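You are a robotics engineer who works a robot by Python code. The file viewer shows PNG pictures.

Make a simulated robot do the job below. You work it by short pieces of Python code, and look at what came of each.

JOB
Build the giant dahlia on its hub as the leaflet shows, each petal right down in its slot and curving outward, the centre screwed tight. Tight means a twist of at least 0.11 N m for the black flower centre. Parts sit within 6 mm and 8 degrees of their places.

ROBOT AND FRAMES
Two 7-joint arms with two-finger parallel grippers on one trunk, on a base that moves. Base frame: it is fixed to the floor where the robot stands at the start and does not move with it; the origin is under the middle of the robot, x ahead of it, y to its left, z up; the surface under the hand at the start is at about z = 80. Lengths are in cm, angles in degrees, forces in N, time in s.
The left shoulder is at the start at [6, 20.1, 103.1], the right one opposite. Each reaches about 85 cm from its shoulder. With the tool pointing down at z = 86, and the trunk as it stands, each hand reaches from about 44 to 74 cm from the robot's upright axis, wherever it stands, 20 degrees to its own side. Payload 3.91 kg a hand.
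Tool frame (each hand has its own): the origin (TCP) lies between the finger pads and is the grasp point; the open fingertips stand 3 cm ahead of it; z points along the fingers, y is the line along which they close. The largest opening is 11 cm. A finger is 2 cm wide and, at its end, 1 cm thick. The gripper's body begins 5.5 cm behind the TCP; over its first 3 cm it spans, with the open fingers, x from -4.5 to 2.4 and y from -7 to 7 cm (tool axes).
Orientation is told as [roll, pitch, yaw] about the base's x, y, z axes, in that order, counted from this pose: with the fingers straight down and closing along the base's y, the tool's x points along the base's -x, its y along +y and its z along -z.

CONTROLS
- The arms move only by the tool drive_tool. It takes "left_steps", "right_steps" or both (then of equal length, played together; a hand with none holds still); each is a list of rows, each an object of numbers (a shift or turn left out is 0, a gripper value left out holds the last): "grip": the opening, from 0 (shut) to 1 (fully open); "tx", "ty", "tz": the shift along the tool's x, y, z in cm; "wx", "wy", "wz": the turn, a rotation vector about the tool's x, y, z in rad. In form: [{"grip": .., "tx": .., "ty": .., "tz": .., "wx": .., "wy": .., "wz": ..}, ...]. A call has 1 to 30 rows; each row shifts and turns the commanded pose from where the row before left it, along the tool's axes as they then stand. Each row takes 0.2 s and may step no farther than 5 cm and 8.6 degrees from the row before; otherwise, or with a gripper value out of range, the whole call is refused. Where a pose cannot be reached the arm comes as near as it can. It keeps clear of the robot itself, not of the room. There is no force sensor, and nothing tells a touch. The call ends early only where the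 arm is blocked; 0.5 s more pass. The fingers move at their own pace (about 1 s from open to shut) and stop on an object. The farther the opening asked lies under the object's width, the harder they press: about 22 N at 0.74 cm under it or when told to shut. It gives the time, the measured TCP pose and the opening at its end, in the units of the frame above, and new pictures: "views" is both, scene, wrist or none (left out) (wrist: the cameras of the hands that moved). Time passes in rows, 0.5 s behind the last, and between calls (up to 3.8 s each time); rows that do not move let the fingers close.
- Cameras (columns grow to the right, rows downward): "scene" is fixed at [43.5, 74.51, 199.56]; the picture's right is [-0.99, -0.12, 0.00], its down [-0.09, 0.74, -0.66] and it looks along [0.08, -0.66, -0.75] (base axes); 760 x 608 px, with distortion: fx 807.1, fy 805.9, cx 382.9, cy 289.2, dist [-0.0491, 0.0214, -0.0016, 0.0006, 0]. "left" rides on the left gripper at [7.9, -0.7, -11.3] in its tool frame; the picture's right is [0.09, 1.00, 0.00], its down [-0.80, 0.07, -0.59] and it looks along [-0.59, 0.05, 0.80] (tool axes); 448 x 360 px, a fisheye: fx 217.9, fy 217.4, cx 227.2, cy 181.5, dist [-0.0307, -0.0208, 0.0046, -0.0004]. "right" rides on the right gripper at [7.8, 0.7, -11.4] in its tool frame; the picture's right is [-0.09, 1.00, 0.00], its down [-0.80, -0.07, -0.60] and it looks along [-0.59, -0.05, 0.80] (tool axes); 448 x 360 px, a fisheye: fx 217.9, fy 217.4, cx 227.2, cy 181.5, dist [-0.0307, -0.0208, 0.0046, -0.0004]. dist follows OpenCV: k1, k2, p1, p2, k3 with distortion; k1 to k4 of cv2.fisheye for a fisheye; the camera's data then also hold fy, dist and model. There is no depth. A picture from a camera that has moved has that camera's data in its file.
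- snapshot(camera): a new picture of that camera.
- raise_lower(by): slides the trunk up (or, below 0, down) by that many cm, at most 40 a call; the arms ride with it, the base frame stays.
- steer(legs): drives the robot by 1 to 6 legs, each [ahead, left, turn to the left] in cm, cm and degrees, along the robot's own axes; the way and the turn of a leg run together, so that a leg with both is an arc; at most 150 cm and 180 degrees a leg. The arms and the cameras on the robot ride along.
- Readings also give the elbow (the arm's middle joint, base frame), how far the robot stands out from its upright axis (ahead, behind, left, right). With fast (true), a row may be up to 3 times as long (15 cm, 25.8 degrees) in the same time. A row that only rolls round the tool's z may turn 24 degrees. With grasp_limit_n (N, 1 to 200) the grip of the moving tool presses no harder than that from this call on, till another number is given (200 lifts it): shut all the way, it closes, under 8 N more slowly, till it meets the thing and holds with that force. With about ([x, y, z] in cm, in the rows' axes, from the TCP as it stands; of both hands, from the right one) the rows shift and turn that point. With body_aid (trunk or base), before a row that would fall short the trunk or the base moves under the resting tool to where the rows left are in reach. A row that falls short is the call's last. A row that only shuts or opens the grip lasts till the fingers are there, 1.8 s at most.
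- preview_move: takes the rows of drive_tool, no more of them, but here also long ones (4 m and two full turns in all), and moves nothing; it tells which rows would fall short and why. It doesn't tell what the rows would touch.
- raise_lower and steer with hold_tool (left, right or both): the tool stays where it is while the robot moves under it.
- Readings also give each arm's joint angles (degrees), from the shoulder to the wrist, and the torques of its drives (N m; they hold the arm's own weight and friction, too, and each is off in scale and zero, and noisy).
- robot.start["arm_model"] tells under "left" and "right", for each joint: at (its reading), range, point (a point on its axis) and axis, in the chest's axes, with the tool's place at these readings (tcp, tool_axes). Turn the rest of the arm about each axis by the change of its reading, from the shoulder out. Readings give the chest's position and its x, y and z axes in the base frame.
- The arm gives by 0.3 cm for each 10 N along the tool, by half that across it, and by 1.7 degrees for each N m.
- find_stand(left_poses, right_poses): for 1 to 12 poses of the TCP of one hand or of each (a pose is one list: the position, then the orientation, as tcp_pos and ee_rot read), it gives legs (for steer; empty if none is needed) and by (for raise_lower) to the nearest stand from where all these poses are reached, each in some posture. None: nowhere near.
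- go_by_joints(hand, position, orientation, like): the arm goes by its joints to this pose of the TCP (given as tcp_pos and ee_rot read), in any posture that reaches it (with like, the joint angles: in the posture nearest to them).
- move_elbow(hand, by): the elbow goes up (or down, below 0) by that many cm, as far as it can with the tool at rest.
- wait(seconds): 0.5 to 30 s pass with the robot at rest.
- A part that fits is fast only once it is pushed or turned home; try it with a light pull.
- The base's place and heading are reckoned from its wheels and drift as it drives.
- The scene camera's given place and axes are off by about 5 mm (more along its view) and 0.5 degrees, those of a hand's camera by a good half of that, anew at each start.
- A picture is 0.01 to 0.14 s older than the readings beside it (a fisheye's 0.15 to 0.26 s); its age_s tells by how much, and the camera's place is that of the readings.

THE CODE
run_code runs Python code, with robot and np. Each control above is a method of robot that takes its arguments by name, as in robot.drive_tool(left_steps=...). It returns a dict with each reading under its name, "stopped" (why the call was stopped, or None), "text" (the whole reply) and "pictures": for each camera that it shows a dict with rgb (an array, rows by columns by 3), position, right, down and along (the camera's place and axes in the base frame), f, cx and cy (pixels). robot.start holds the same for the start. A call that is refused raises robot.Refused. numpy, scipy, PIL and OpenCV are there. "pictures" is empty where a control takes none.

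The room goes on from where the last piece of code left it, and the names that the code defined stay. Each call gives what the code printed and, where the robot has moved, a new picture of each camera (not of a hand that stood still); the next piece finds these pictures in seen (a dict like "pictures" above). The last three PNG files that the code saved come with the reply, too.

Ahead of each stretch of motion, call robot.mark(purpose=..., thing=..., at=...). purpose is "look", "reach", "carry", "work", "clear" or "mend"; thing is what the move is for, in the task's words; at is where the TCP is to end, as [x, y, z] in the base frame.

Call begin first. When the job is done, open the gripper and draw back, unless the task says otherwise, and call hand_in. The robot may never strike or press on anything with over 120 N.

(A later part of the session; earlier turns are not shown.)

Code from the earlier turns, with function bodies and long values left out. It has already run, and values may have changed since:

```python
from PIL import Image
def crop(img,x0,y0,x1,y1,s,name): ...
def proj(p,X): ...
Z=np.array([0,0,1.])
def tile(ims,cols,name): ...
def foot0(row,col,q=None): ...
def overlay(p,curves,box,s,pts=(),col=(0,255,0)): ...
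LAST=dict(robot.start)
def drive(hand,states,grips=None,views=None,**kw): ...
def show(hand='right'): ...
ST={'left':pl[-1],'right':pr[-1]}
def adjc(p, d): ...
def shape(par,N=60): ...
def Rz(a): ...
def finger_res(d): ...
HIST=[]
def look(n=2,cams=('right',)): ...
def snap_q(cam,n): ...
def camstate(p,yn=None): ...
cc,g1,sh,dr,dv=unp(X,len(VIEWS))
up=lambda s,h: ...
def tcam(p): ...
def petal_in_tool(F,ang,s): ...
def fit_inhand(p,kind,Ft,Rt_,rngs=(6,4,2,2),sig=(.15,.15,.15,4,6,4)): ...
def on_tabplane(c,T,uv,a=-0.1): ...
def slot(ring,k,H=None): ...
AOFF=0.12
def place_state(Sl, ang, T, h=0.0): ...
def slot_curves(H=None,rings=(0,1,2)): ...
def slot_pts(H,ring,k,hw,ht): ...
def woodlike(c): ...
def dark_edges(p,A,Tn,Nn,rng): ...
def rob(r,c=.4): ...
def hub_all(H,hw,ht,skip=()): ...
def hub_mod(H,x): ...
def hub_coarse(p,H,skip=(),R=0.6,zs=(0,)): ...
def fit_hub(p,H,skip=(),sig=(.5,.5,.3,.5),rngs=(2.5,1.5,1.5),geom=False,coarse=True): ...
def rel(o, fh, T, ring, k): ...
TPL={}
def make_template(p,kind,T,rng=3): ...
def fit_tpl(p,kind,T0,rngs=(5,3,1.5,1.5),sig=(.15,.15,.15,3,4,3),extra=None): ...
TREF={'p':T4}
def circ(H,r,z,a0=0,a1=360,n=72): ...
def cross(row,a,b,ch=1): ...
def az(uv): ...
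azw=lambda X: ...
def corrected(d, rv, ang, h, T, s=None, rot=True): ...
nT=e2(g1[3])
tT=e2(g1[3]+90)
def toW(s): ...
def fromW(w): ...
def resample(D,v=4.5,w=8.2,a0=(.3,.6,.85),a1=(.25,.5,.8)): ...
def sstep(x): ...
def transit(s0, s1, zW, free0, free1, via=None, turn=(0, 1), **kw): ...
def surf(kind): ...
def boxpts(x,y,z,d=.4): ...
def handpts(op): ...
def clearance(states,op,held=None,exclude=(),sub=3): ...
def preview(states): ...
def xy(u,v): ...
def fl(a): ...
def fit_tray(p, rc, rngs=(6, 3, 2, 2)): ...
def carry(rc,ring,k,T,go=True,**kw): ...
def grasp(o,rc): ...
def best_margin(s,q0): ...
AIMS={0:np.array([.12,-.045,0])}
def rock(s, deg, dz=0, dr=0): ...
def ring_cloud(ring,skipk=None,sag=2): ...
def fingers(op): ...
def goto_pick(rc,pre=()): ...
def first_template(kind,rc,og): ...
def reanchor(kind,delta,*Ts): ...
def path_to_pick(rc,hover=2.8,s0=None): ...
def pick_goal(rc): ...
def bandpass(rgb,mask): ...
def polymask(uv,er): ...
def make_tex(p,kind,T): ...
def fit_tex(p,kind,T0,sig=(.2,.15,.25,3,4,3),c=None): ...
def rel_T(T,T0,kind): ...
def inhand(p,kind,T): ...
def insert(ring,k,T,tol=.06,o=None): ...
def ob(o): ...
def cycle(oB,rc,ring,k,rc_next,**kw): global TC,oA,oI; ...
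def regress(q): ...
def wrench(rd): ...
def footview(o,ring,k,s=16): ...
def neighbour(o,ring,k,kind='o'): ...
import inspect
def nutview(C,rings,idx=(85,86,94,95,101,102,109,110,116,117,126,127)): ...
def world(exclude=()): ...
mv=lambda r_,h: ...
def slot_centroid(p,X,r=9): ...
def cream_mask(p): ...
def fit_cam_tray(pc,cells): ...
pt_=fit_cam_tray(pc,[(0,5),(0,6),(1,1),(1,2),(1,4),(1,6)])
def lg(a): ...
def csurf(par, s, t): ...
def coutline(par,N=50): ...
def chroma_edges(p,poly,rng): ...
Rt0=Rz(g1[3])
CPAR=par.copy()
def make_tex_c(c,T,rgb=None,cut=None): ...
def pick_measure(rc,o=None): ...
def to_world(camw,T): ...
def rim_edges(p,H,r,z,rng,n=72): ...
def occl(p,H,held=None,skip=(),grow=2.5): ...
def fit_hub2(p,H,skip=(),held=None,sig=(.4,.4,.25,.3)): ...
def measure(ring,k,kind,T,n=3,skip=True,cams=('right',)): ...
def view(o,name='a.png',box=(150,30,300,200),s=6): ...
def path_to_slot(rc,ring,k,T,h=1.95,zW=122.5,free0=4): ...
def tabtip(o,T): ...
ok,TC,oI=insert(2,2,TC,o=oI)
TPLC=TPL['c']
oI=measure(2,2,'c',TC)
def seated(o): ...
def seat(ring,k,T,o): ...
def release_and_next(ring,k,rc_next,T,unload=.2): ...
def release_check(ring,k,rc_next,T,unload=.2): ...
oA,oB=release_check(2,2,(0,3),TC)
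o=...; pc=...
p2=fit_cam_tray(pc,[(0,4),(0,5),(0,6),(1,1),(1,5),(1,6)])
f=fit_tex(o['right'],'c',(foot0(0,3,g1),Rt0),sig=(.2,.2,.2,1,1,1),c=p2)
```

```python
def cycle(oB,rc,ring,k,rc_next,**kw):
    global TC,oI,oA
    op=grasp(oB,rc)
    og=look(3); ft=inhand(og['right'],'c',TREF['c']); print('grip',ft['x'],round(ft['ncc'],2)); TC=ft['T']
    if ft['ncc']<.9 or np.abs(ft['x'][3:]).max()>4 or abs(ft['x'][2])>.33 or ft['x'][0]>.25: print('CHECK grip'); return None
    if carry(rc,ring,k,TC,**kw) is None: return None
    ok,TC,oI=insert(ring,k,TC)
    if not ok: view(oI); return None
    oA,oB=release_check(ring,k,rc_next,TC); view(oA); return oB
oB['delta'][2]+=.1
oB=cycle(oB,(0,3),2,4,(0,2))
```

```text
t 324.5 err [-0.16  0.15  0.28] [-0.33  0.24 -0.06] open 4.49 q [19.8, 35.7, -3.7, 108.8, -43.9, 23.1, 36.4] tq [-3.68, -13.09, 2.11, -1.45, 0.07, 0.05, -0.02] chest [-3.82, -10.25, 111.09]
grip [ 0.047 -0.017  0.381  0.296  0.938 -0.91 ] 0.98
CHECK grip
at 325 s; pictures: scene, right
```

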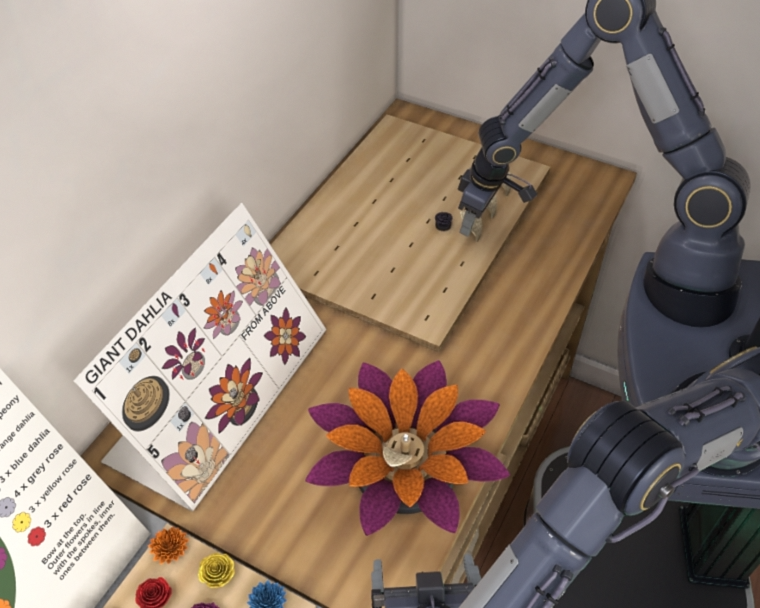

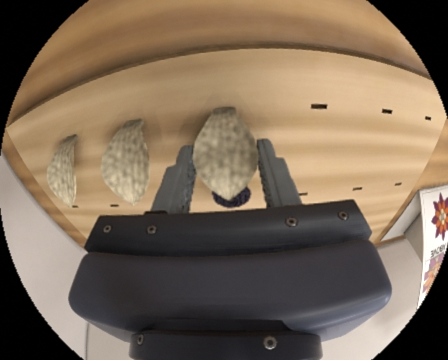

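```python
Sl,a=slot(2,4); G=place_state(Sl,a,TC,-.1); print(G)
for op in(4.5,5.15): print(clearance([G,G],op))
e=csurf(CPAR,np.linspace(0,1,11),np.ones(11)); a_,w_,h_,ph_=shape(sh['o'],15); print(np.c_[a_,w_,h_].round(2))
L=TPL['o'][0]; print(L[:50:4].round(2))
```

```text
[ 45.271   8.784  91.832  -0.309 -10.935 167.209]
{'hand-hub(1, 3.5)': (0.3, 1.0), 'hand-hub(1, 4.5)': (0.3, 1.0), 'hand-hub(2, 2)': (0.6, 0.0), 'hand-hub(1, 2.5)': (1.1, 1.0), 'hand-hub(1, -2.5)': (1.1, 0.0)}
{'hand-hub(1, 4.5)': (0.2, 0.0), 'hand-hub(1, 3.5)': (0.3, 1.0), 'hand-hub(2, 2)': (0.6, 1.0), 'hand-hub(1, -2.5)': (0.8, 0.0), 'hand-hub(1, 2.5)': (0.9, 1.0)}
[[0.   0.82 0.6 ]
 [0.09 0.94 1.37]
 [0.36 1.1  2.1 ]
 [0.76 1.32 2.76]
 [1.26 1.58 3.35]
 [1.84 1.83 3.87]
 [2.47 2.06 4.33]
 [3.13 2.21 4.72]
 [3.83 2.26 5.06]
 [4.55 2.2  5.36]
 [5.28 2.03 5.6 ]
 [6.03 1.77 5.81]
 [6.79 1.39 5.98]
 [7.55 0.87 6.11]
 [8.32 0.24 6.22]]
[[0.2  0.94 0.21]
 [0.33 1.01 1.09]
 [0.65 1.27 1.89]
 [1.17 1.5  2.62]
 [1.79 1.8  3.25]
 [2.48 2.13 3.8 ]
 [3.26 2.24 4.28]
 [4.05 2.46 4.69]
 [4.89 2.26 5.02]
 [5.75 2.08 5.32]
 [6.6  1.67 5.53]
 [7.48 1.17 5.72]
 [8.38 0.51 5.9 ]]
at 325 s; pictures: none, as the robot has not moved
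```

```python
oB=None
if carry((0,3),2,4,TC) is not None:
    ok,TC,oI=insert(2,4,TC)
    if ok: oA,oB=release_check(2,4,(0,2),TC); view(oA)
    else: view(oI)
```

```text
32 {'hand-hub(2, 2)': (1.1, 31.0), 'petal-post': (1.1, 29.3), 'petal-hub(2, 2)': (1.4, 31.0), 'hand-hub(1, 4.5)': (1.9, 31.0), 'hand-hub(1, 3.5)': (2.0, 31.0)}
every row is in reach
t 331.8 err [ 0.11  0.45 -0.  ] [-0.11 -0.01 -0.49] open 4.49 q [-23.5, 84.9, 44.4, 43.2, -51.2, 85.1, -109.1] tq [-5.48, -20.98, 4.38, -1.69, 0.24, 0.13, 0.01] chest [-3.68, -9.97, 111.14]
hub [-0.072  0.071  0.04  -0.131] 102 0.12 [0.029 0.032 0.028] | inhand [-0.068  0.002  0.069  0.044 -2.242  0.136] 0.97
   rel [-0.168 -0.088  1.87 ] [ 0.162 -0.072 -0.349] | refit [-0.061 -0.088  1.861] [ 0.199 -2.315 -0.217]
hub [-0.153 -0.044 -0.131 -0.049] 103 0.1 [0.029 0.032 0.026] | inhand [-0.004  0.001  0.001 -0.127 -0.394 -0.053] 0.97
   rel [0.033 0.009 1.517] [ 0.323 -0.431  0.245] | refit [0.059 0.002 1.503] [ 0.197 -0.825  0.19 ]
hub [-0.015  0.09   0.089 -0.115] 100 0.11 [0.028 0.03  0.025] | inhand [-0.011  0.001  0.015 -0.011 -1.398 -0.007] 0.97
   rel [-0.057 -0.04   0.555] [ 0.172 -0.408  0.291] | refit [ 0.042 -0.039  0.521] [ 0.164 -1.807  0.281]
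t 335.2 err [0.01 0.41 0.35] [-0.35  0.01 -0.16] open 4.49 q [-23.1, 85.4, 42.9, 46.4, -52.6, 81.3, -107.6] tq [-4.65, -18.92, 3.84, -1.27, 0.12, 0.12, -0.03] chest [-3.7, -9.98, 111.15]
hub [-0.129 -0.004 -0.102  0.009] 99 0.08 [0.027 0.029 0.024] | inhand [-0.004  0.004 -0.009 -0.348 -0.11  -0.253] 0.97
   rel [ 0.037 -0.059 -0.064] [ 0.109 -0.332  0.087] | refit [ 0.041 -0.073 -0.077] [-0.239 -0.442 -0.167]
   force [0.091 0.31  3.149]
hub [-0.079 -0.013 -0.043 -0.028] 100 0.1 [0.027 0.029 0.024] | inhand [ 0.063  0.016 -0.05   0.243  1.458 -0.003] 0.97
   rel [ 0.072 -0.046 -0.132] [ 0.178 -0.415  0.116] | refit [ 0.022 -0.011 -0.127] [0.419 1.043 0.116]
   open 5.2 side 0.02
32 {'hand-tray(0, 2)': (1.3, 27.0), 'hand-tray(0, 1)': (2.3, 27.0), 'hand-hub(2, 4)': (3.3, 0.0), 'hand-hub(1, -2.5)': (3.9, 1.7)} every row is in reach
t 343.9 err [-0.17  0.48  0.12] [-0.18  0.07 -0.13] open 5.58 q [31.8, 28.8, -0.7, 106.6, -32.6, 27.0, 14.6] tq [-3.39, -14.14, 1.82, -2.41, -0.03, -0.15, 0.02] chest [-3.66, -10.28, 111.09]
tray shift [-0.135 -0.047 -0.217] 0.96 delta in tray axes [-0.131 -0.249 -2.961]
at 344 s; pictures: scene, right, a.png
```

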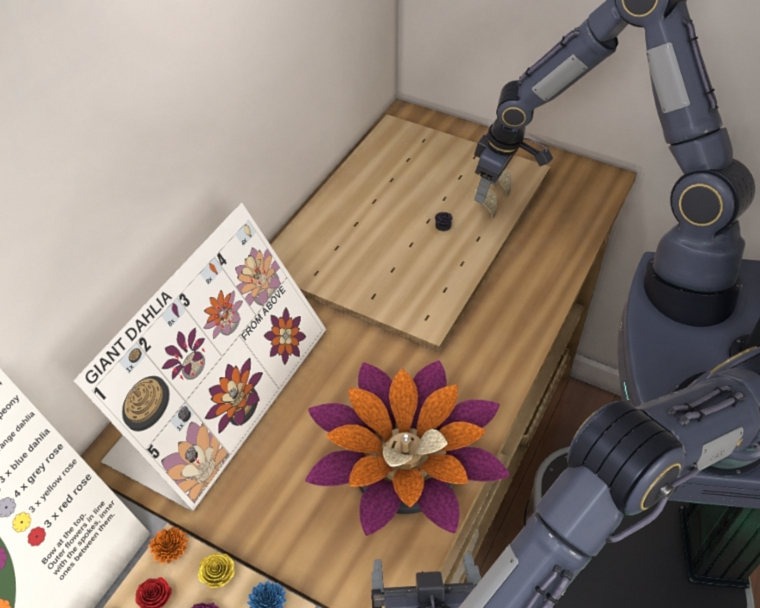

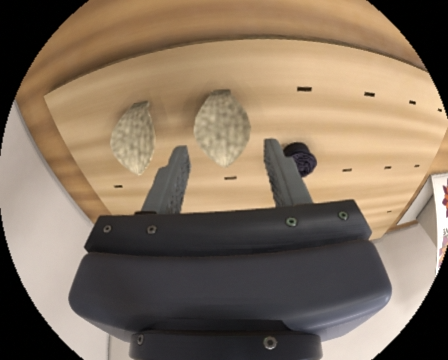

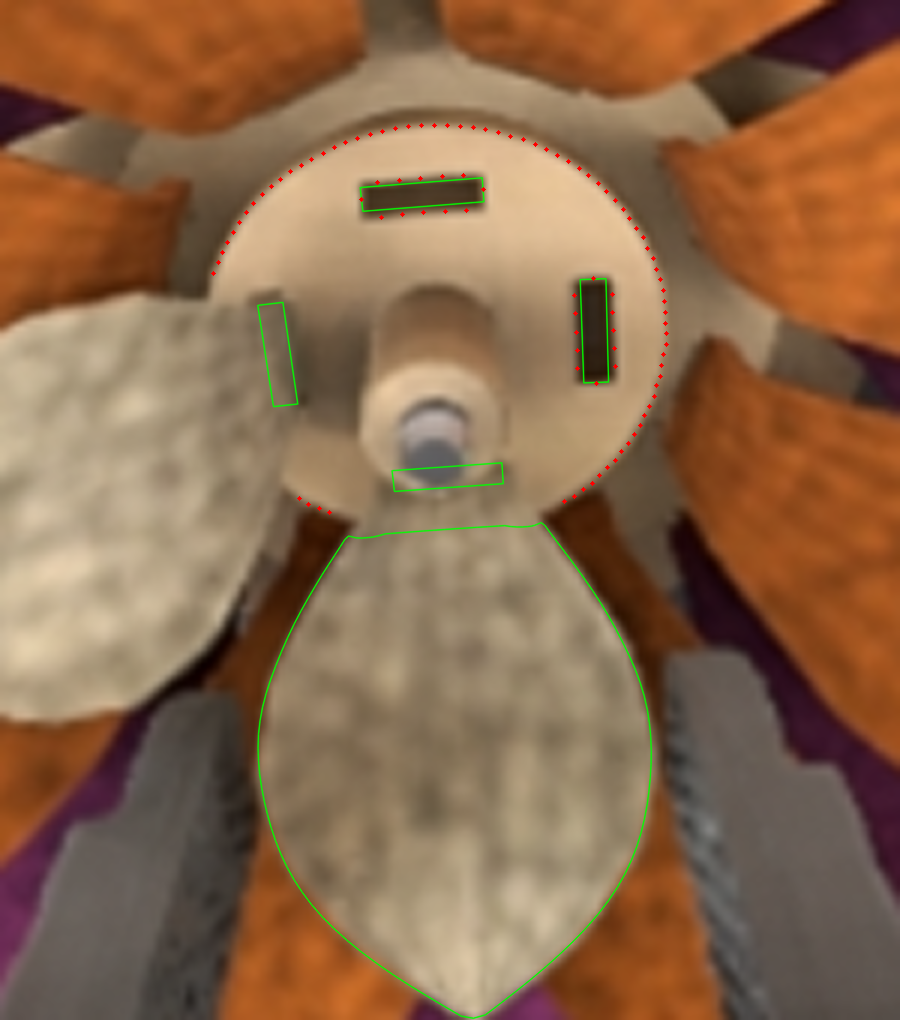

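```python
oB['delta'][2]+=.2
def cycle(oB,rc,ring,k,rc_next,**kw):
    global TC,oI,oA
    op=grasp(oB,rc)
    og=look(3); ft=inhand(og['right'],'c',TREF['c']); print('grip',ft['x'],round(ft['ncc'],2)); TC=ft['T']
    if ft['ncc']<.9 or np.abs(ft['x'][3:]).max()>4 or not -.3<ft['x'][2]<.42 or ft['x'][0]>.25: print('CHECK grip'); return None
    if carry(rc,ring,k,TC,**kw) is None: return None
    ok,TC,oI=insert(ring,k,TC)
    if not ok: view(oI); return None
    oA,oB=release_check(ring,k,rc_next,TC); view(oA); return oB
oB=cycle(oB,(0,2),2,0,(0,1))
```

```text
t 346.1 err [-0.1   0.44  0.12] [-0.06  0.13 -0.01] open 4.51 q [32.1, 32.5, -2.5, 106.6, -33.9, 23.0, 15.3] tq [-2.95, -14.84, 2.16, -2.49, 0.06, 0.01, -0.09] chest [-3.66, -10.29, 111.09]
grip [-0.011 -0.015  0.222  0.519 -0.746 -0.78 ] 0.99
22 {'hand-hub(2, 2)': (1.3, 21.0), 'petal-post': (1.4, 19.3), 'petal-hub(1, -0.5)': (1.5, 21.0), 'petal-hub(2, 2)': (1.6, 21.0), 'petal-hub(1, 0.5)': (1.8, 21.0)}
every row is in reach
t 351.7 err [-0.05  0.2   0.07] [-0.07  0.07 -0.02] open 4.51 q [-33.0, 79.9, 14.5, 42.1, -40.6, 70.7, 66.1] tq [-5.12, -21.19, 2.45, -4.55, -0.1, 0.06, -0.05] chest [-3.81, -10.05, 111.01]
hub [ 0.033 -0.159  0.087  0.125] 53 0.08 [0.035 0.034 0.039] | inhand [ 0.012 -0.007 -0.016  0.475 -0.298  0.383] 0.98
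   rel [0.258 0.188 1.729] [-0.159 -0.183 -0.21 ] | refit [0.294 0.204 1.702] [ 0.315 -0.481  0.174]
hub [ 0.132 -0.105  0.008  0.041] 51 0.1 [0.035 0.034 0.042] | inhand [-0.004 -0.001  0.006  0.164  0.138  0.145] 0.98
   rel [ 0.01  -0.082  1.635] [ 0.421 -0.375  0.208] | refit [-0.004 -0.076  1.646] [ 0.585 -0.237  0.354]
hub [ 0.026 -0.011 -0.006  0.038] 49 0.09 [0.033 0.032 0.033] | inhand [ 0.003  0.002 -0.005 -0.264 -0.321 -0.178] 0.98
   rel [ 0.007 -0.08   0.61 ] [ 0.629 -0.32   0.264] | refit [ 0.036 -0.091  0.593] [ 0.366 -0.641  0.083]
t 354.4 err [0.07 0.27 0.32] [ 0.25 -0.31 -0.06] open 4.51 q [-32.4, 80.4, 13.9, 44.5, -40.9, 67.5, 67.4] tq [-4.01, -18.5, 1.27, -2.02, -0.13, 0.93, -0.09] chest [-3.81, -10.03, 111.02]
hub [ 0.007 -0.018  0.062 -0.029] 47 0.09 [0.033 0.032 0.039] | inhand [-0.     0.001 -0.004  0.023  0.321 -0.039] 0.97
   rel [ 0.04  -0.066 -0.145] [ 0.749 -0.509  0.217] | refit [ 0.015 -0.063 -0.137] [ 0.772 -0.188  0.181]
   force [2.392 3.396 3.651]
hub [ 0.101 -0.102  0.051  0.055] 47 0.09 [0.036 0.034 0.048] | inhand [0.151 0.086 0.005 0.943 1.431 0.512] 0.97
   rel [-0.044 -0.157 -0.159] [ 0.19  -0.266  0.046] | refit [-0.004 -0.018 -0.1  ] [1.131 1.165 0.562]
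   open 5.19 side 0.09
23 {'hand-tray(0, 1)': (1.3, 18.0), 'hand-hub(2, 0)': (3.4, 0.0)} every row is in reach
t 361.1 err [-0.21  0.23  0.19] [-0.15  0.16 -0.23] open 5.6 q [47.3, 28.2, 5.4, 100.9, -27.1, 30.2, -1.9] tq [-3.32, -14.65, 2.08, -2.81, -0.04, -0.13, 0.03] chest [-3.76, -10.24, 110.94]
tray shift [-0.057  0.001  0.234] 0.98 delta in tray axes [-0.081  0.036 -2.71 ]
at 361 s; pictures: scene, right, a.png
```

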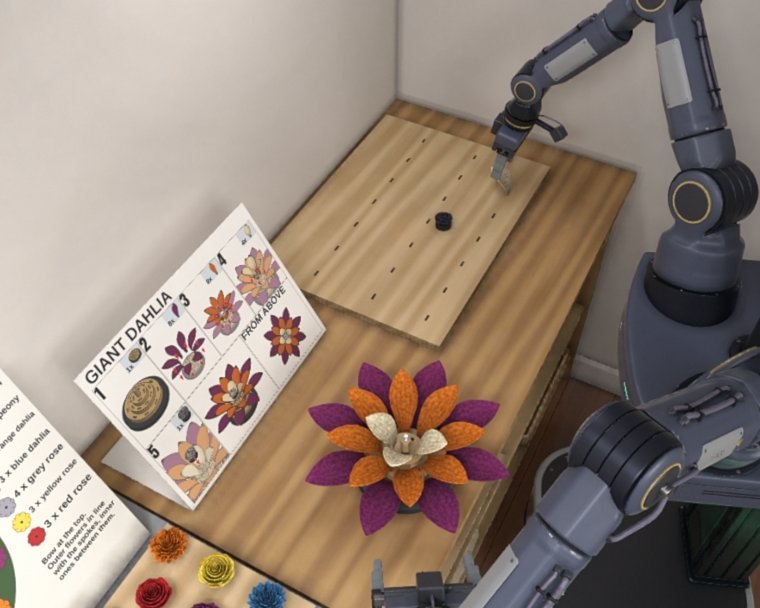

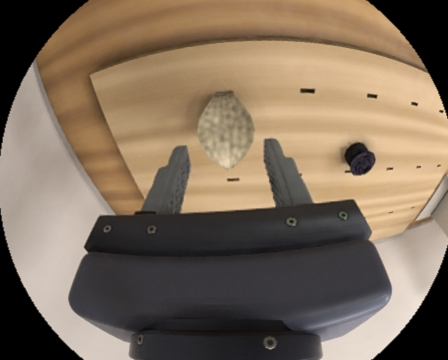

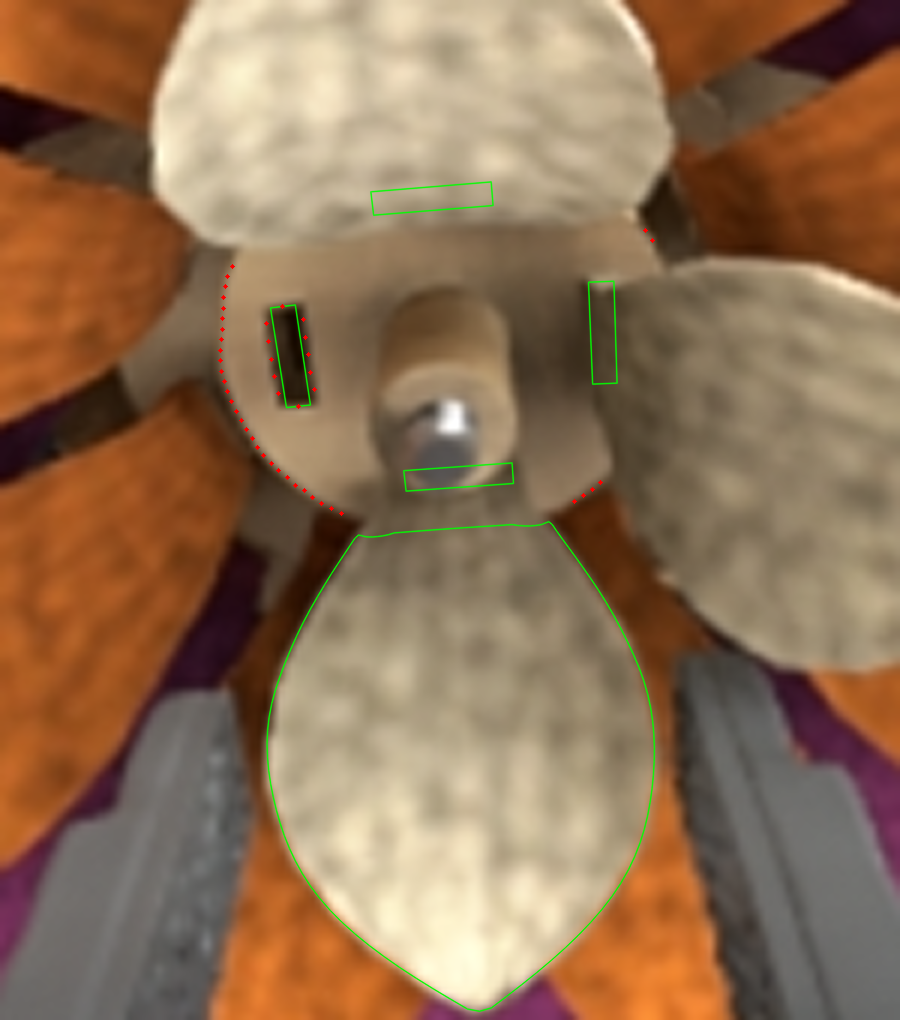

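```python
oB['delta'][2]+=.1
op=grasp(oB,(0,1)); og=look(3); ft=inhand(og['right'],'c',TREF['c']); print('grip',ft['x'],round(ft['ncc'],2)); TC=ft['T']
if ft['ncc']>.9 and np.abs(ft['x'][3:]).max()<4 and -.3<ft['x'][2]<.42 and ft['x'][0]<.25:
    if carry((0,1),2,-2,TC) is not None:
        oI=measure(2,-2,'c',TC); view(oI)
```

```text
t 363.3 err [-0.21  0.38  0.18] [-0.09  0.04 -0.21] open 4.49 q [46.9, 31.6, 3.8, 101.3, -28.3, 26.3, -0.8] tq [-2.36, -14.82, 1.86, -2.05, -0.01, 0.01, -0.05] chest [-3.75, -10.24, 110.94]
grip [ 0.006 -0.009 -0.033 -1.484 -0.431  0.171] 0.99
23 {'petal-hub(2, 0)': (1.2, 22.0), 'hand-hub(2, 0)': (1.5, 22.0), 'hand-hub(2, 4)': (1.5, 22.0), 'petal-post': (1.5, 22.0), 'petal-hub(2, 4)': (1.5, 22.0)}
every row is in reach
t 368.8 err [0.08 0.31 0.13] [-0.01  0.11 -0.33] open 4.49 q [-35.9, 77.1, 6.9, 46.4, -29.4, 79.0, 154.7] tq [-5.17, -20.81, 2.12, -4.52, -0.05, 0.3, -0.04] chest [-3.67, -10.1, 111.08]
hub [-0.053 -0.027 -0.077  0.   ] 15 0.08 [0.036 0.041 0.055] | inhand [ 0.016 -0.009 -0.021  0.462 -0.512  0.349] 0.98
   rel [-0.087  0.214  1.872] [-0.098 -0.122 -0.199] | refit [-0.031  0.228  1.832] [ 0.362 -0.634  0.151]
at 369 s; pictures: scene, right, a.png
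```

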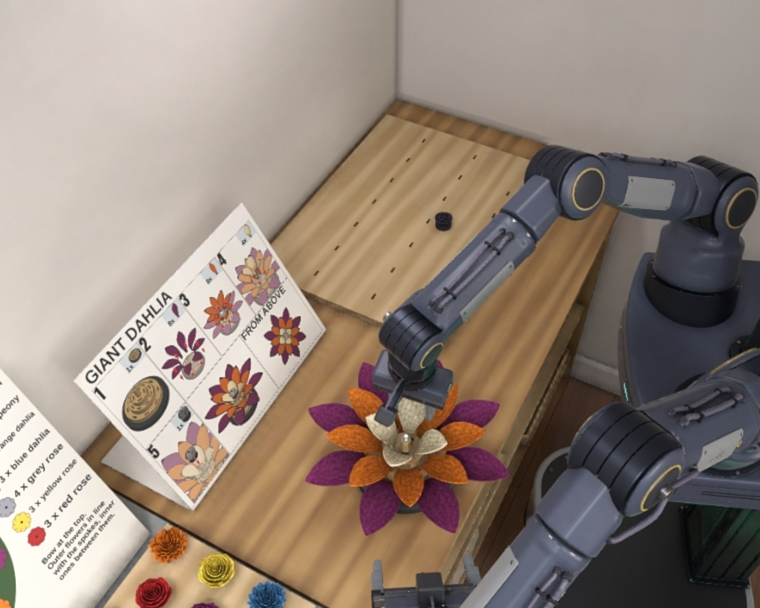

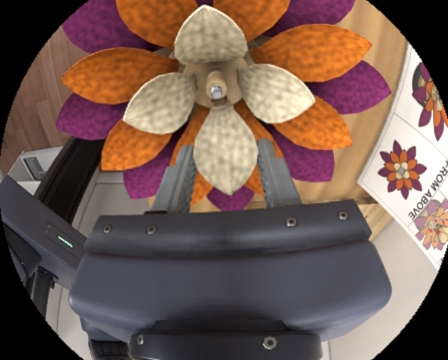

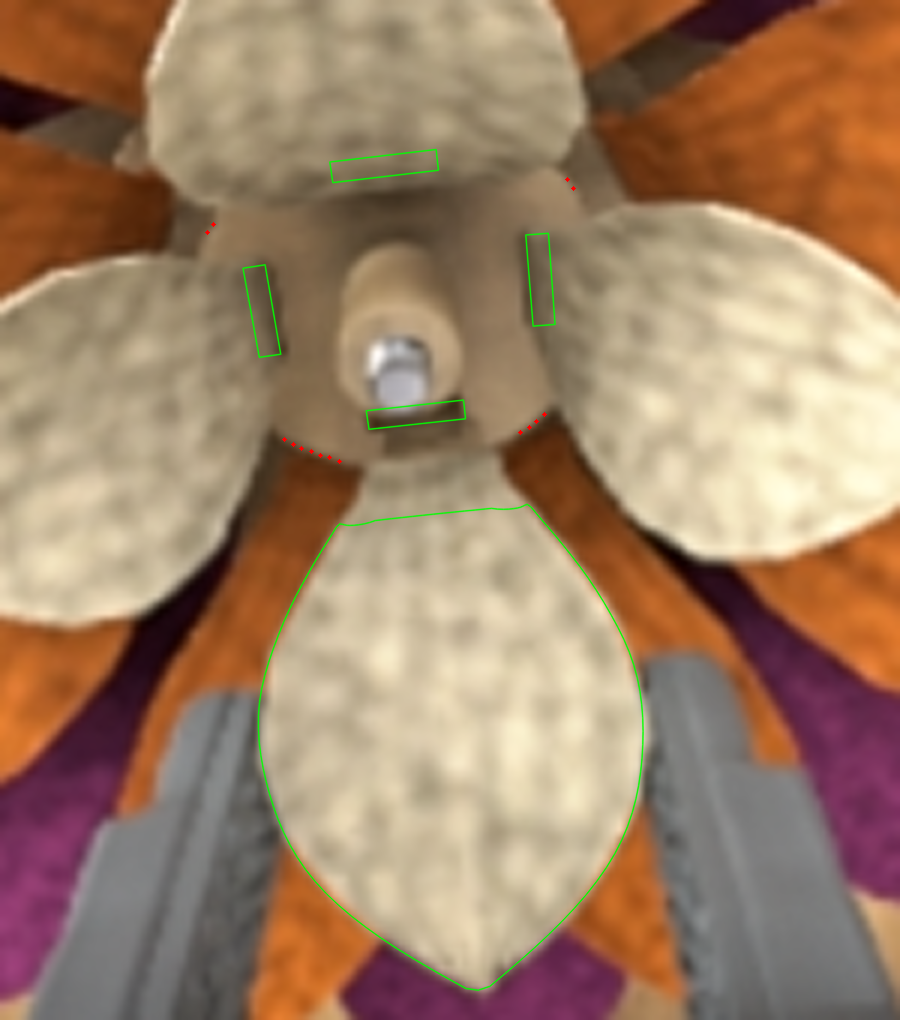

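```python
exec(inspect.getsource(insert).replace("['n']<20","['n']<10"))
ok,TC,oI=insert(2,-2,TC,o=oI); print(ok); view(oI)
```

```text
hub [-0.189 -0.178 -0.032  0.   ] 15 0.07 [0.035 0.043 0.059] | inhand [ 0.003 -0.001 -0.002  0.145  0.254  0.109] 0.98
   rel [0.066 0.048 1.526] [ 0.339 -0.545  0.121] | refit [0.05  0.053 1.533] [ 0.483 -0.291  0.232]
hub [ 0.042 -0.11  -0.127  0.   ] 13 0.09 [0.034 0.042 0.057] | inhand [ 0.016  0.008  0.035 -1.114  1.047  0.315] 0.98
   rel [ 0.026 -0.083  1.136] [ 0.671 -0.386 -0.029] | refit [-0.039 -0.173  1.209] [-0.444  0.659  0.288]
t 370.8 err [0.1  0.15 0.52] [-0.01 -0.3  -0.27] open 4.49 q [-35.9, 77.3, 6.5, 47.9, -29.5, 77.3, 155.6] tq [-5.88, -14.57, 2.67, -1.61, 0.77, -0.48, -0.01] chest [-3.76, -10.01, 110.98]
NOT IN
None
at 371 s; pictures: scene, right, a.png
```

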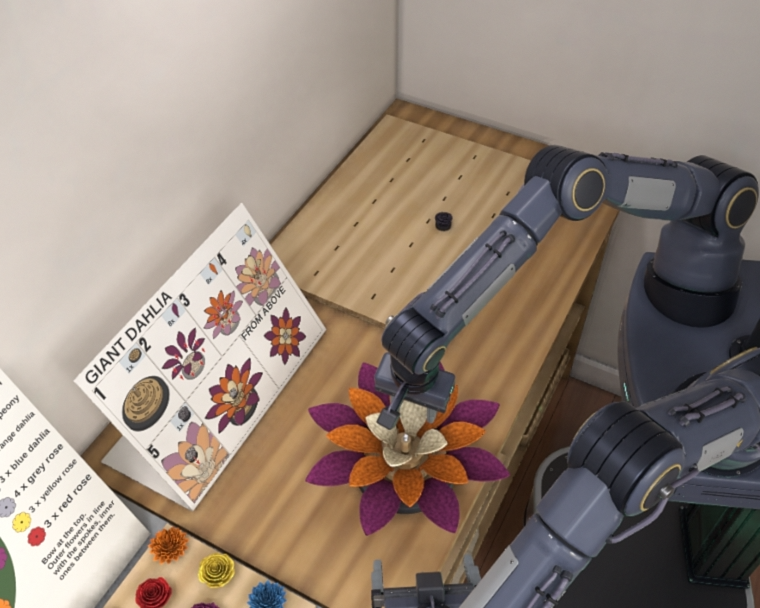

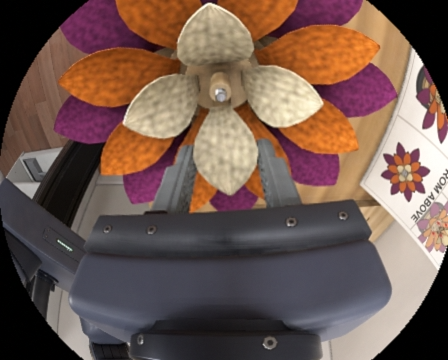

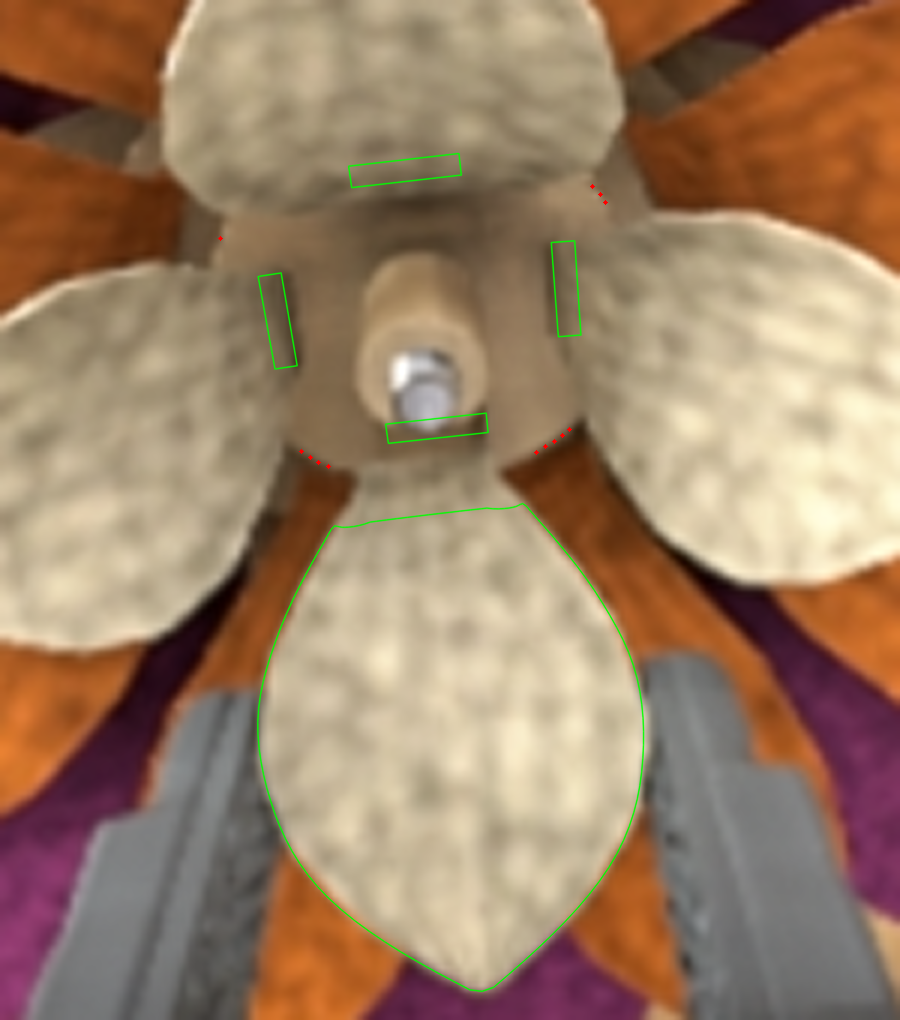

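```python
print(wrench(LAST)[1]); ang=slot(2,-2)[1]; s=ST['right']; TC=oI['ft']['T']
robot.mark(purpose='mend',thing='cream petal',at=fl(up(s,.8)[:3]))
G1=up(s,.55); G=s+np.r_[Rz(ang)@[.04,.14,.8],0,0,0]
drive('right',[G1,G,G]); show(); oI=measure(2,-2,'c',TC); print(wrench(LAST)[1])
c=tcam(oI['right']); T=oI['ft']['T']; tab=T[0]+np.array([[-.0,-.7,0],[-.0,-.7,-1.2],[-.0,.7,-1.2],[-.0,.7,0]])@T[1].T
tile([overlay(oI['right'],[proj(c,tab),proj(oI['fh']['cam'],slot_curves(oI['fh']['H'])[-4])],(200,85,240,120),17),overlay(oI['right'],[],(200,85,240,120),17)],2,'a.png')
```

```text
[ 1.69  -3.638 10.209]
t 371.6 err [0.07 0.45 0.15] [-0.01  0.11 -0.13] open 4.49 q [-36.0, 77.2, 6.6, 47.5, -29.2, 77.9, 155.2] tq [-4.88, -21.06, 2.12, -4.19, -0.02, 0.21, -0.04] chest [-3.6, -9.96, 111.0]
hub [0.036 0.032 0.114 0.   ] 14 0.05 [0.034 0.04  0.052] | inhand [ 0.023 -0.005  0.035 -0.992  1.168  0.22 ] 0.98
   rel [-0.047 -0.243  1.167] [-0.888  0.559  0.42 ] | refit [-0.113 -0.332  1.248] [-1.883  1.726  0.636]
[ 0.128  0.063 -0.495]
at 372 s; pictures: scene, a.png
```

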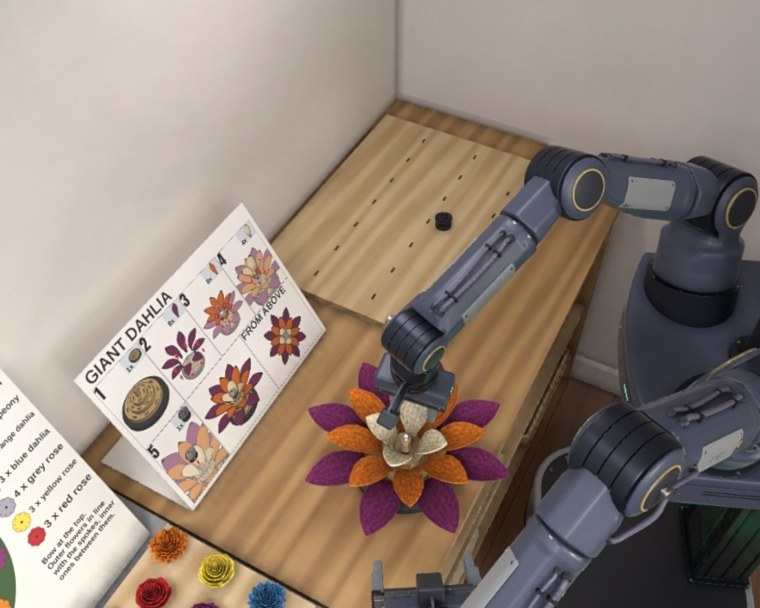

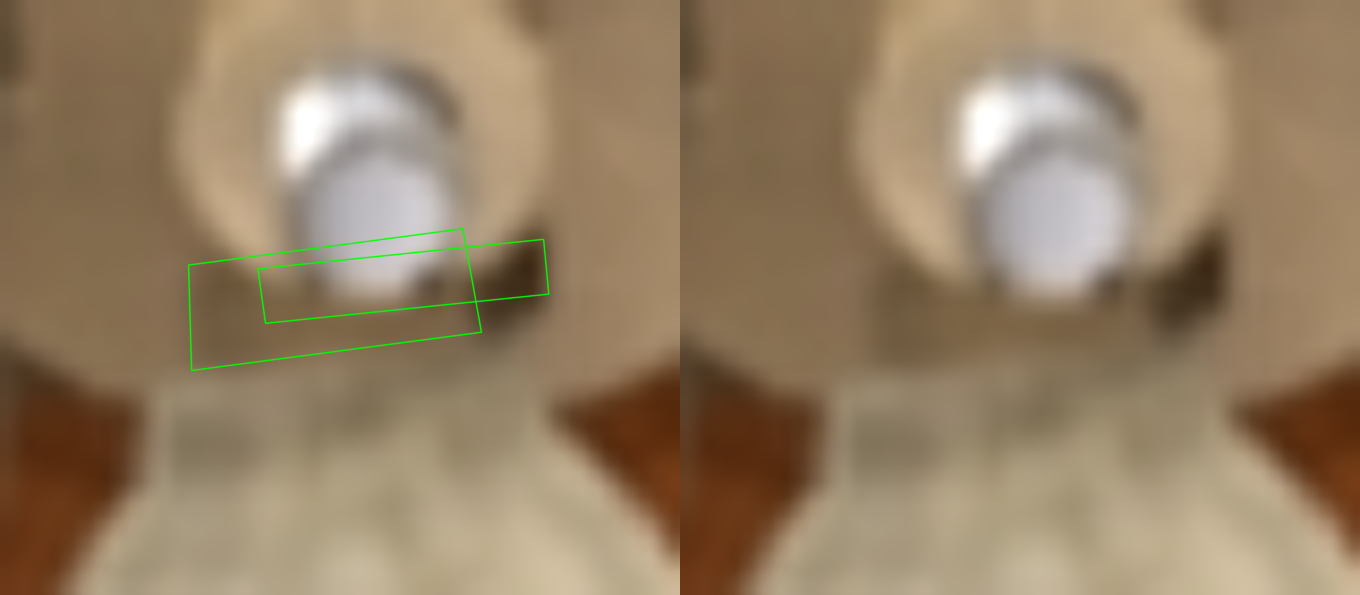

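```python
TC=oI['ft']['T']; s=ST['right']; G=corrected(oI['d2']-AIMS[2],oI['rv2']*[1,.7,1],ang,1.5,TC)
drive('right',[s+(G-s)*np.array([.4,.4,.9,.4,.4,.4]),G,G,G]); show(); oI=measure(2,-2,'c',TC); print(wrench(LAST)[1])
def tabview(o,i=-4):
    c=tcam(o['right']); T=o['ft']['T']; tab=T[0]+np.array([[-.0,-.7,0],[-.0,-.7,-1.2],[-.0,.7,-1.2],[-.0,.7,0]])@T[1].T
    tile([overlay(o['right'],[proj(c,tab),proj(o['fh']['cam'],slot_curves(o['fh']['H'])[i])],(200,85,240,120),17),overlay(o['right'],[],(200,85,240,120),17)],2,'a.png')
tabview(oI)
```

```text
t 372.4 err [0.14 0.38 0.19] [-0.24  0.1  -0.15] open 4.49 q [-36.5, 77.4, 7.4, 47.1, -31.9, 79.1, 157.4] tq [-4.96, -21.2, 2.34, -4.23, -0.14, 0.19, -0.07] chest [-3.55, -9.98, 111.18]
hub [ 0.03  -0.138 -0.061 -0.   ] 14 0.05 [0.037 0.06  0.094] | inhand [ 0.001 -0.     0.002 -0.027  0.131 -0.022] 0.98
   rel [-0.065  0.036  1.957] [ 0.151  0.286 -0.034] | refit [-0.075  0.034  1.963] [ 0.124  0.416 -0.056]
[ 0.047 -0.16  -0.691]
at 372 s; pictures: scene, right, a.png
```

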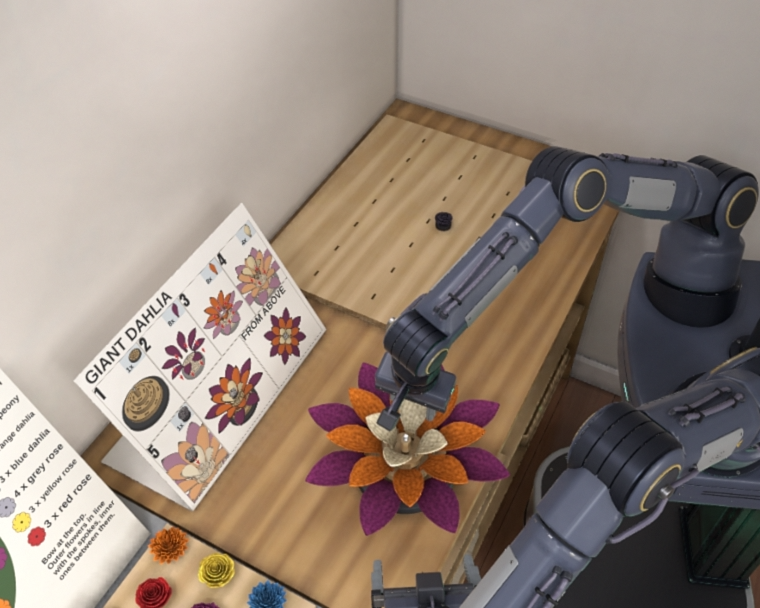

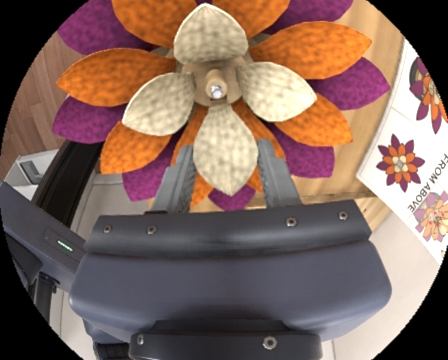

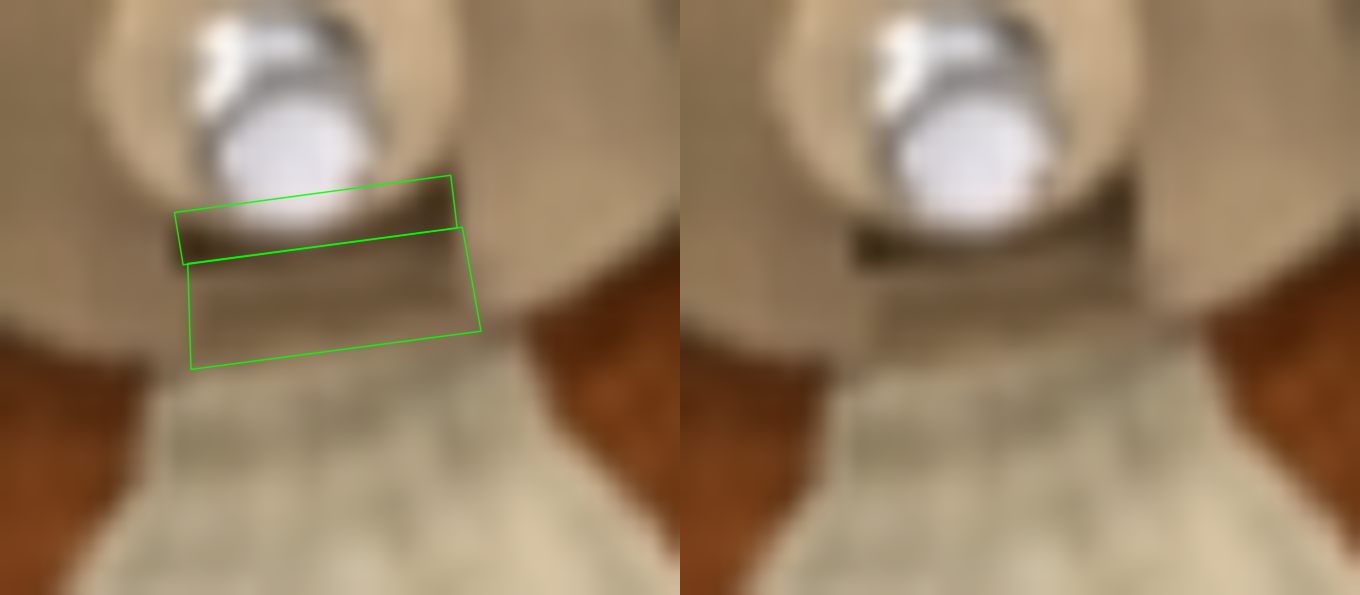

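```python
robot.mark(purpose='carry',thing='cream petal',at=fl(up(ST['right'],-2)[:3]))
TC=oI['ft']['T']; s=ST['right']; G=corrected(oI['d2']-[.02,.02,0],oI['rv2'],ang,1.45,TC,rot=False)
drive('right',[(s+G)/2,G,G]); oI=measure(2,-2,'c',TC); tabview(oI); d=oI['d2']
if abs(d[1])<.1 and abs(d[0]-.02)<.14:
    s=ST['right']; G=corrected(d-[.02,.0,0],oI['rv2'],ang,.65,TC,rot=False); dz=G-s
    drive('right',[s+dz*[.8,.8,.35,0,0,0],s+dz*[1,1,.7,0,0,0],G,G]); oI=measure(2,-2,'c',TC); print(wrench(LAST)[1])
    if oI['d2'][2]<.95: oI=seat(2,-2,TC,oI); print(seated(oI))
    view(oI,'b.png')
```

```text
hub [-0.003 -0.277 -0.124 -0.   ] 14 0.07 [0.035 0.05  0.07 ] | inhand [ 0.001  0.003 -0.    -0.202  0.32  -0.176] 0.98
   rel [ 0.029 -0.039  1.366] [0.088 0.491 0.059] | refit [ 0.005 -0.046  1.377] [-0.115  0.811 -0.116]
hub [-0.15  -0.046 -0.228 -0.   ] 13 0.07 [0.034 0.038 0.048] | inhand [-0.005  0.004 -0.006 -0.439  0.467 -0.26 ] 0.98
   rel [0.078 0.065 0.702] [0.032 0.547 0.089] | refit [0.037 0.045 0.714] [-0.409  1.014 -0.168]
[-0.717  0.213  0.288]
t 375.0 err [-0.14  0.3   0.46] [ 0.05  0.02 -0.15] open 4.49 q [-36.1, 79.1, 6.8, 47.4, -31.9, 76.9, 157.6] tq [-4.1, -15.81, 1.38, -3.43, -0.02, -0.5, -0.02] chest [-3.85, -10.22, 111.31]
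hub [-0.114  0.008 -0.134 -0.   ] 12 0.14 [0.034 0.04  0.054] | inhand [-0.004  0.002 -0.001 -0.271  1.046 -0.077] 0.98
   rel [ 0.042  0.07  -0.101] [ 0.08   0.753 -0.035] | refit [-0.042  0.055 -0.062] [-0.191  1.799 -0.109]
   force [-2.05  -1.778  9.351]
True
at 375 s; pictures: scene, right, a.png, b.png
```

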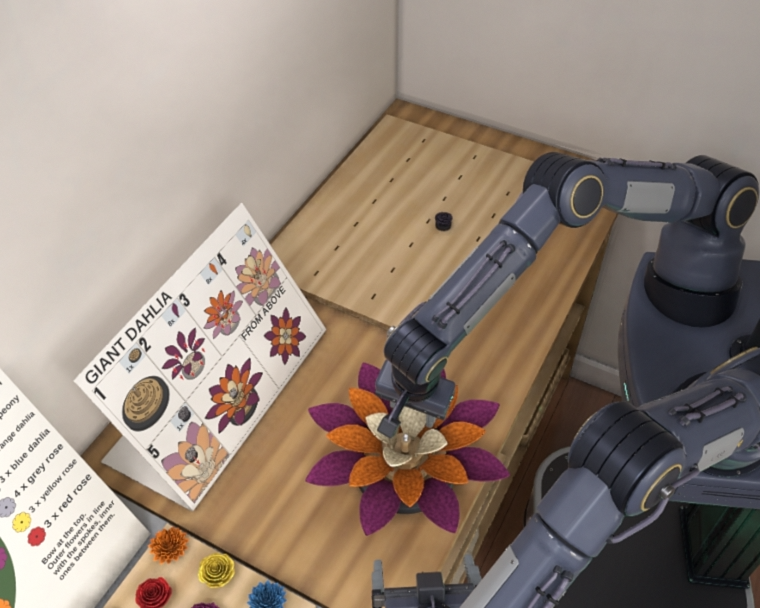

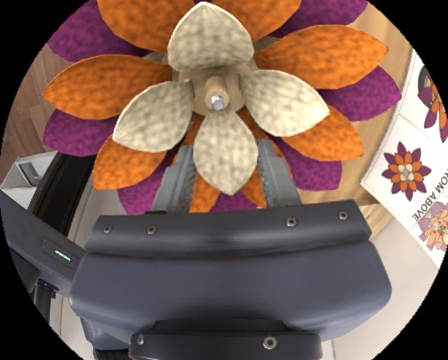

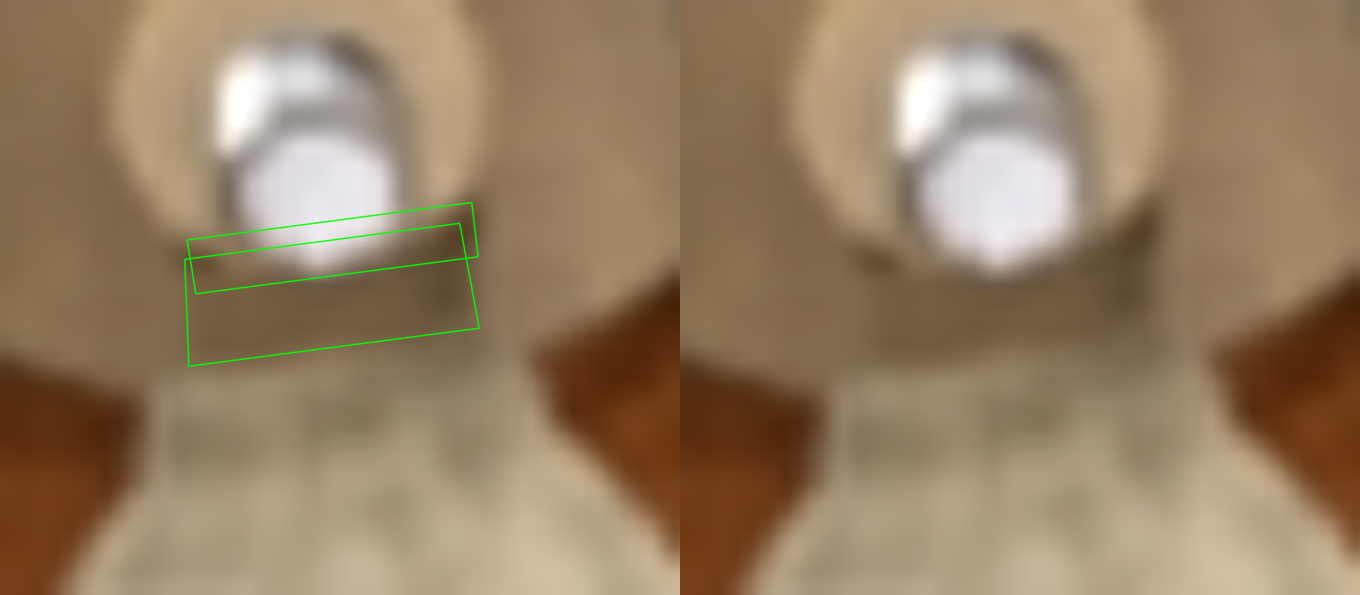

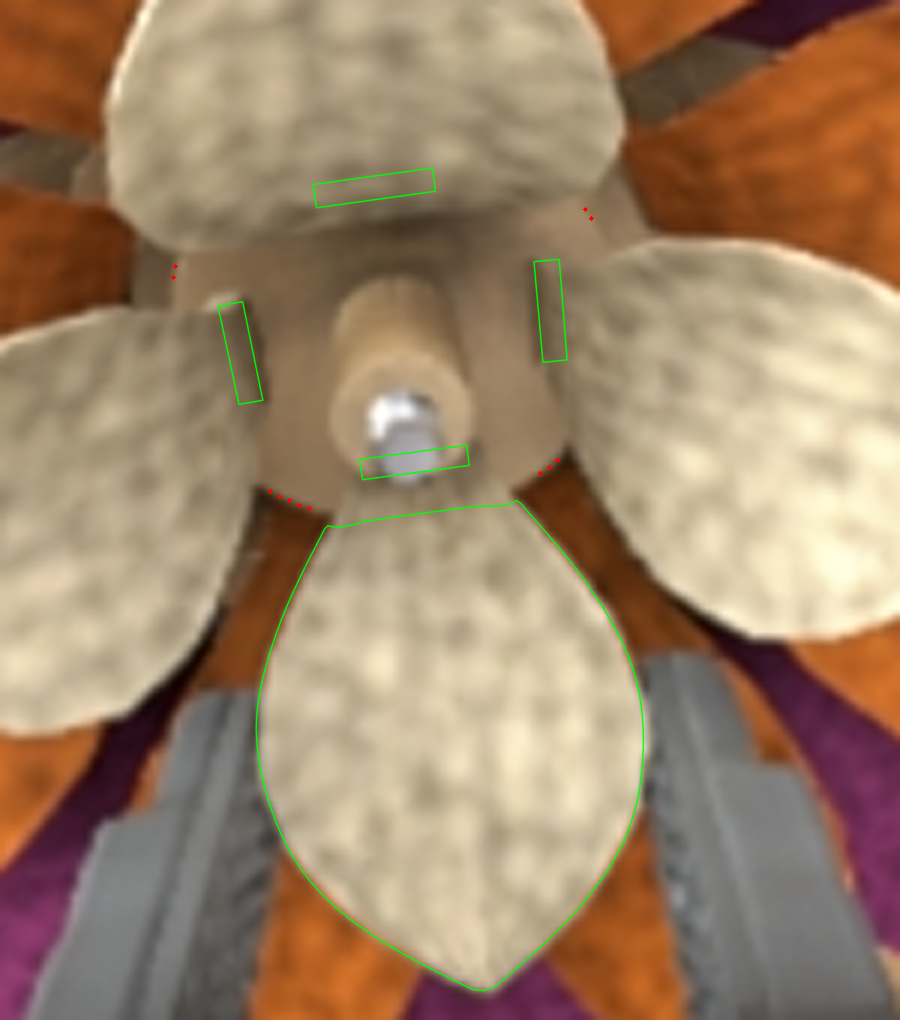

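```python
oA,pre=release_and_next(2,-2,None,TC,unload=.3); print(seated(oA)); view(oA)
sc=snap_q('scene',4); crop(sc['rgb'],130,300,320,510,6,'b.png')
best=[]
Lc=nT*(68.7+15.4*.25)+tT*42+Z*(80+25.3*.25)
for i,o in enumerate(HIST):
    for cam in('right','left'):
        if cam in o:
            p=o[cam]; uv=proj(p,Lc)[0]; d=np.linalg.norm(Lc-p['position'])
            if (Lc-p['position'])@p['along']>0 and 30<uv[0]<420 and 20<uv[1]<200: best.append((round(d),i,cam,uv.round()))
print(sorted(best,key=lambda x:x[0])[:8])
```

```text
hub [-0.192 -0.081 -0.103  0.   ] 10 0.12 [0.035 0.062 0.09 ] | inhand [ 0.031 -0.085  0.141  0.136  1.376 -0.096] 0.97
   rel [-0.029  0.11  -0.166] [ 0.056  0.64  -0.025] | refit [-0.102  0.039  0.027] [ 0.192  2.016 -0.121]
   open 5.2 side -0.09
False
[(38, 7, 'right', array([308., 194.])), (38, 8, 'right', array([311., 198.])), (38, 139, 'right', array([382., 181.])), (39, 5, 'right', array([306., 190.])), (39, 137, 'right', array([380., 177.])), (39, 138, 'right', array([381., 181.])), (39, 140, 'right', array([382., 179.])), (39, 141, 'right', array([382., 182.]))]
at 376 s; pictures: scene, right, a.png, b.png
```

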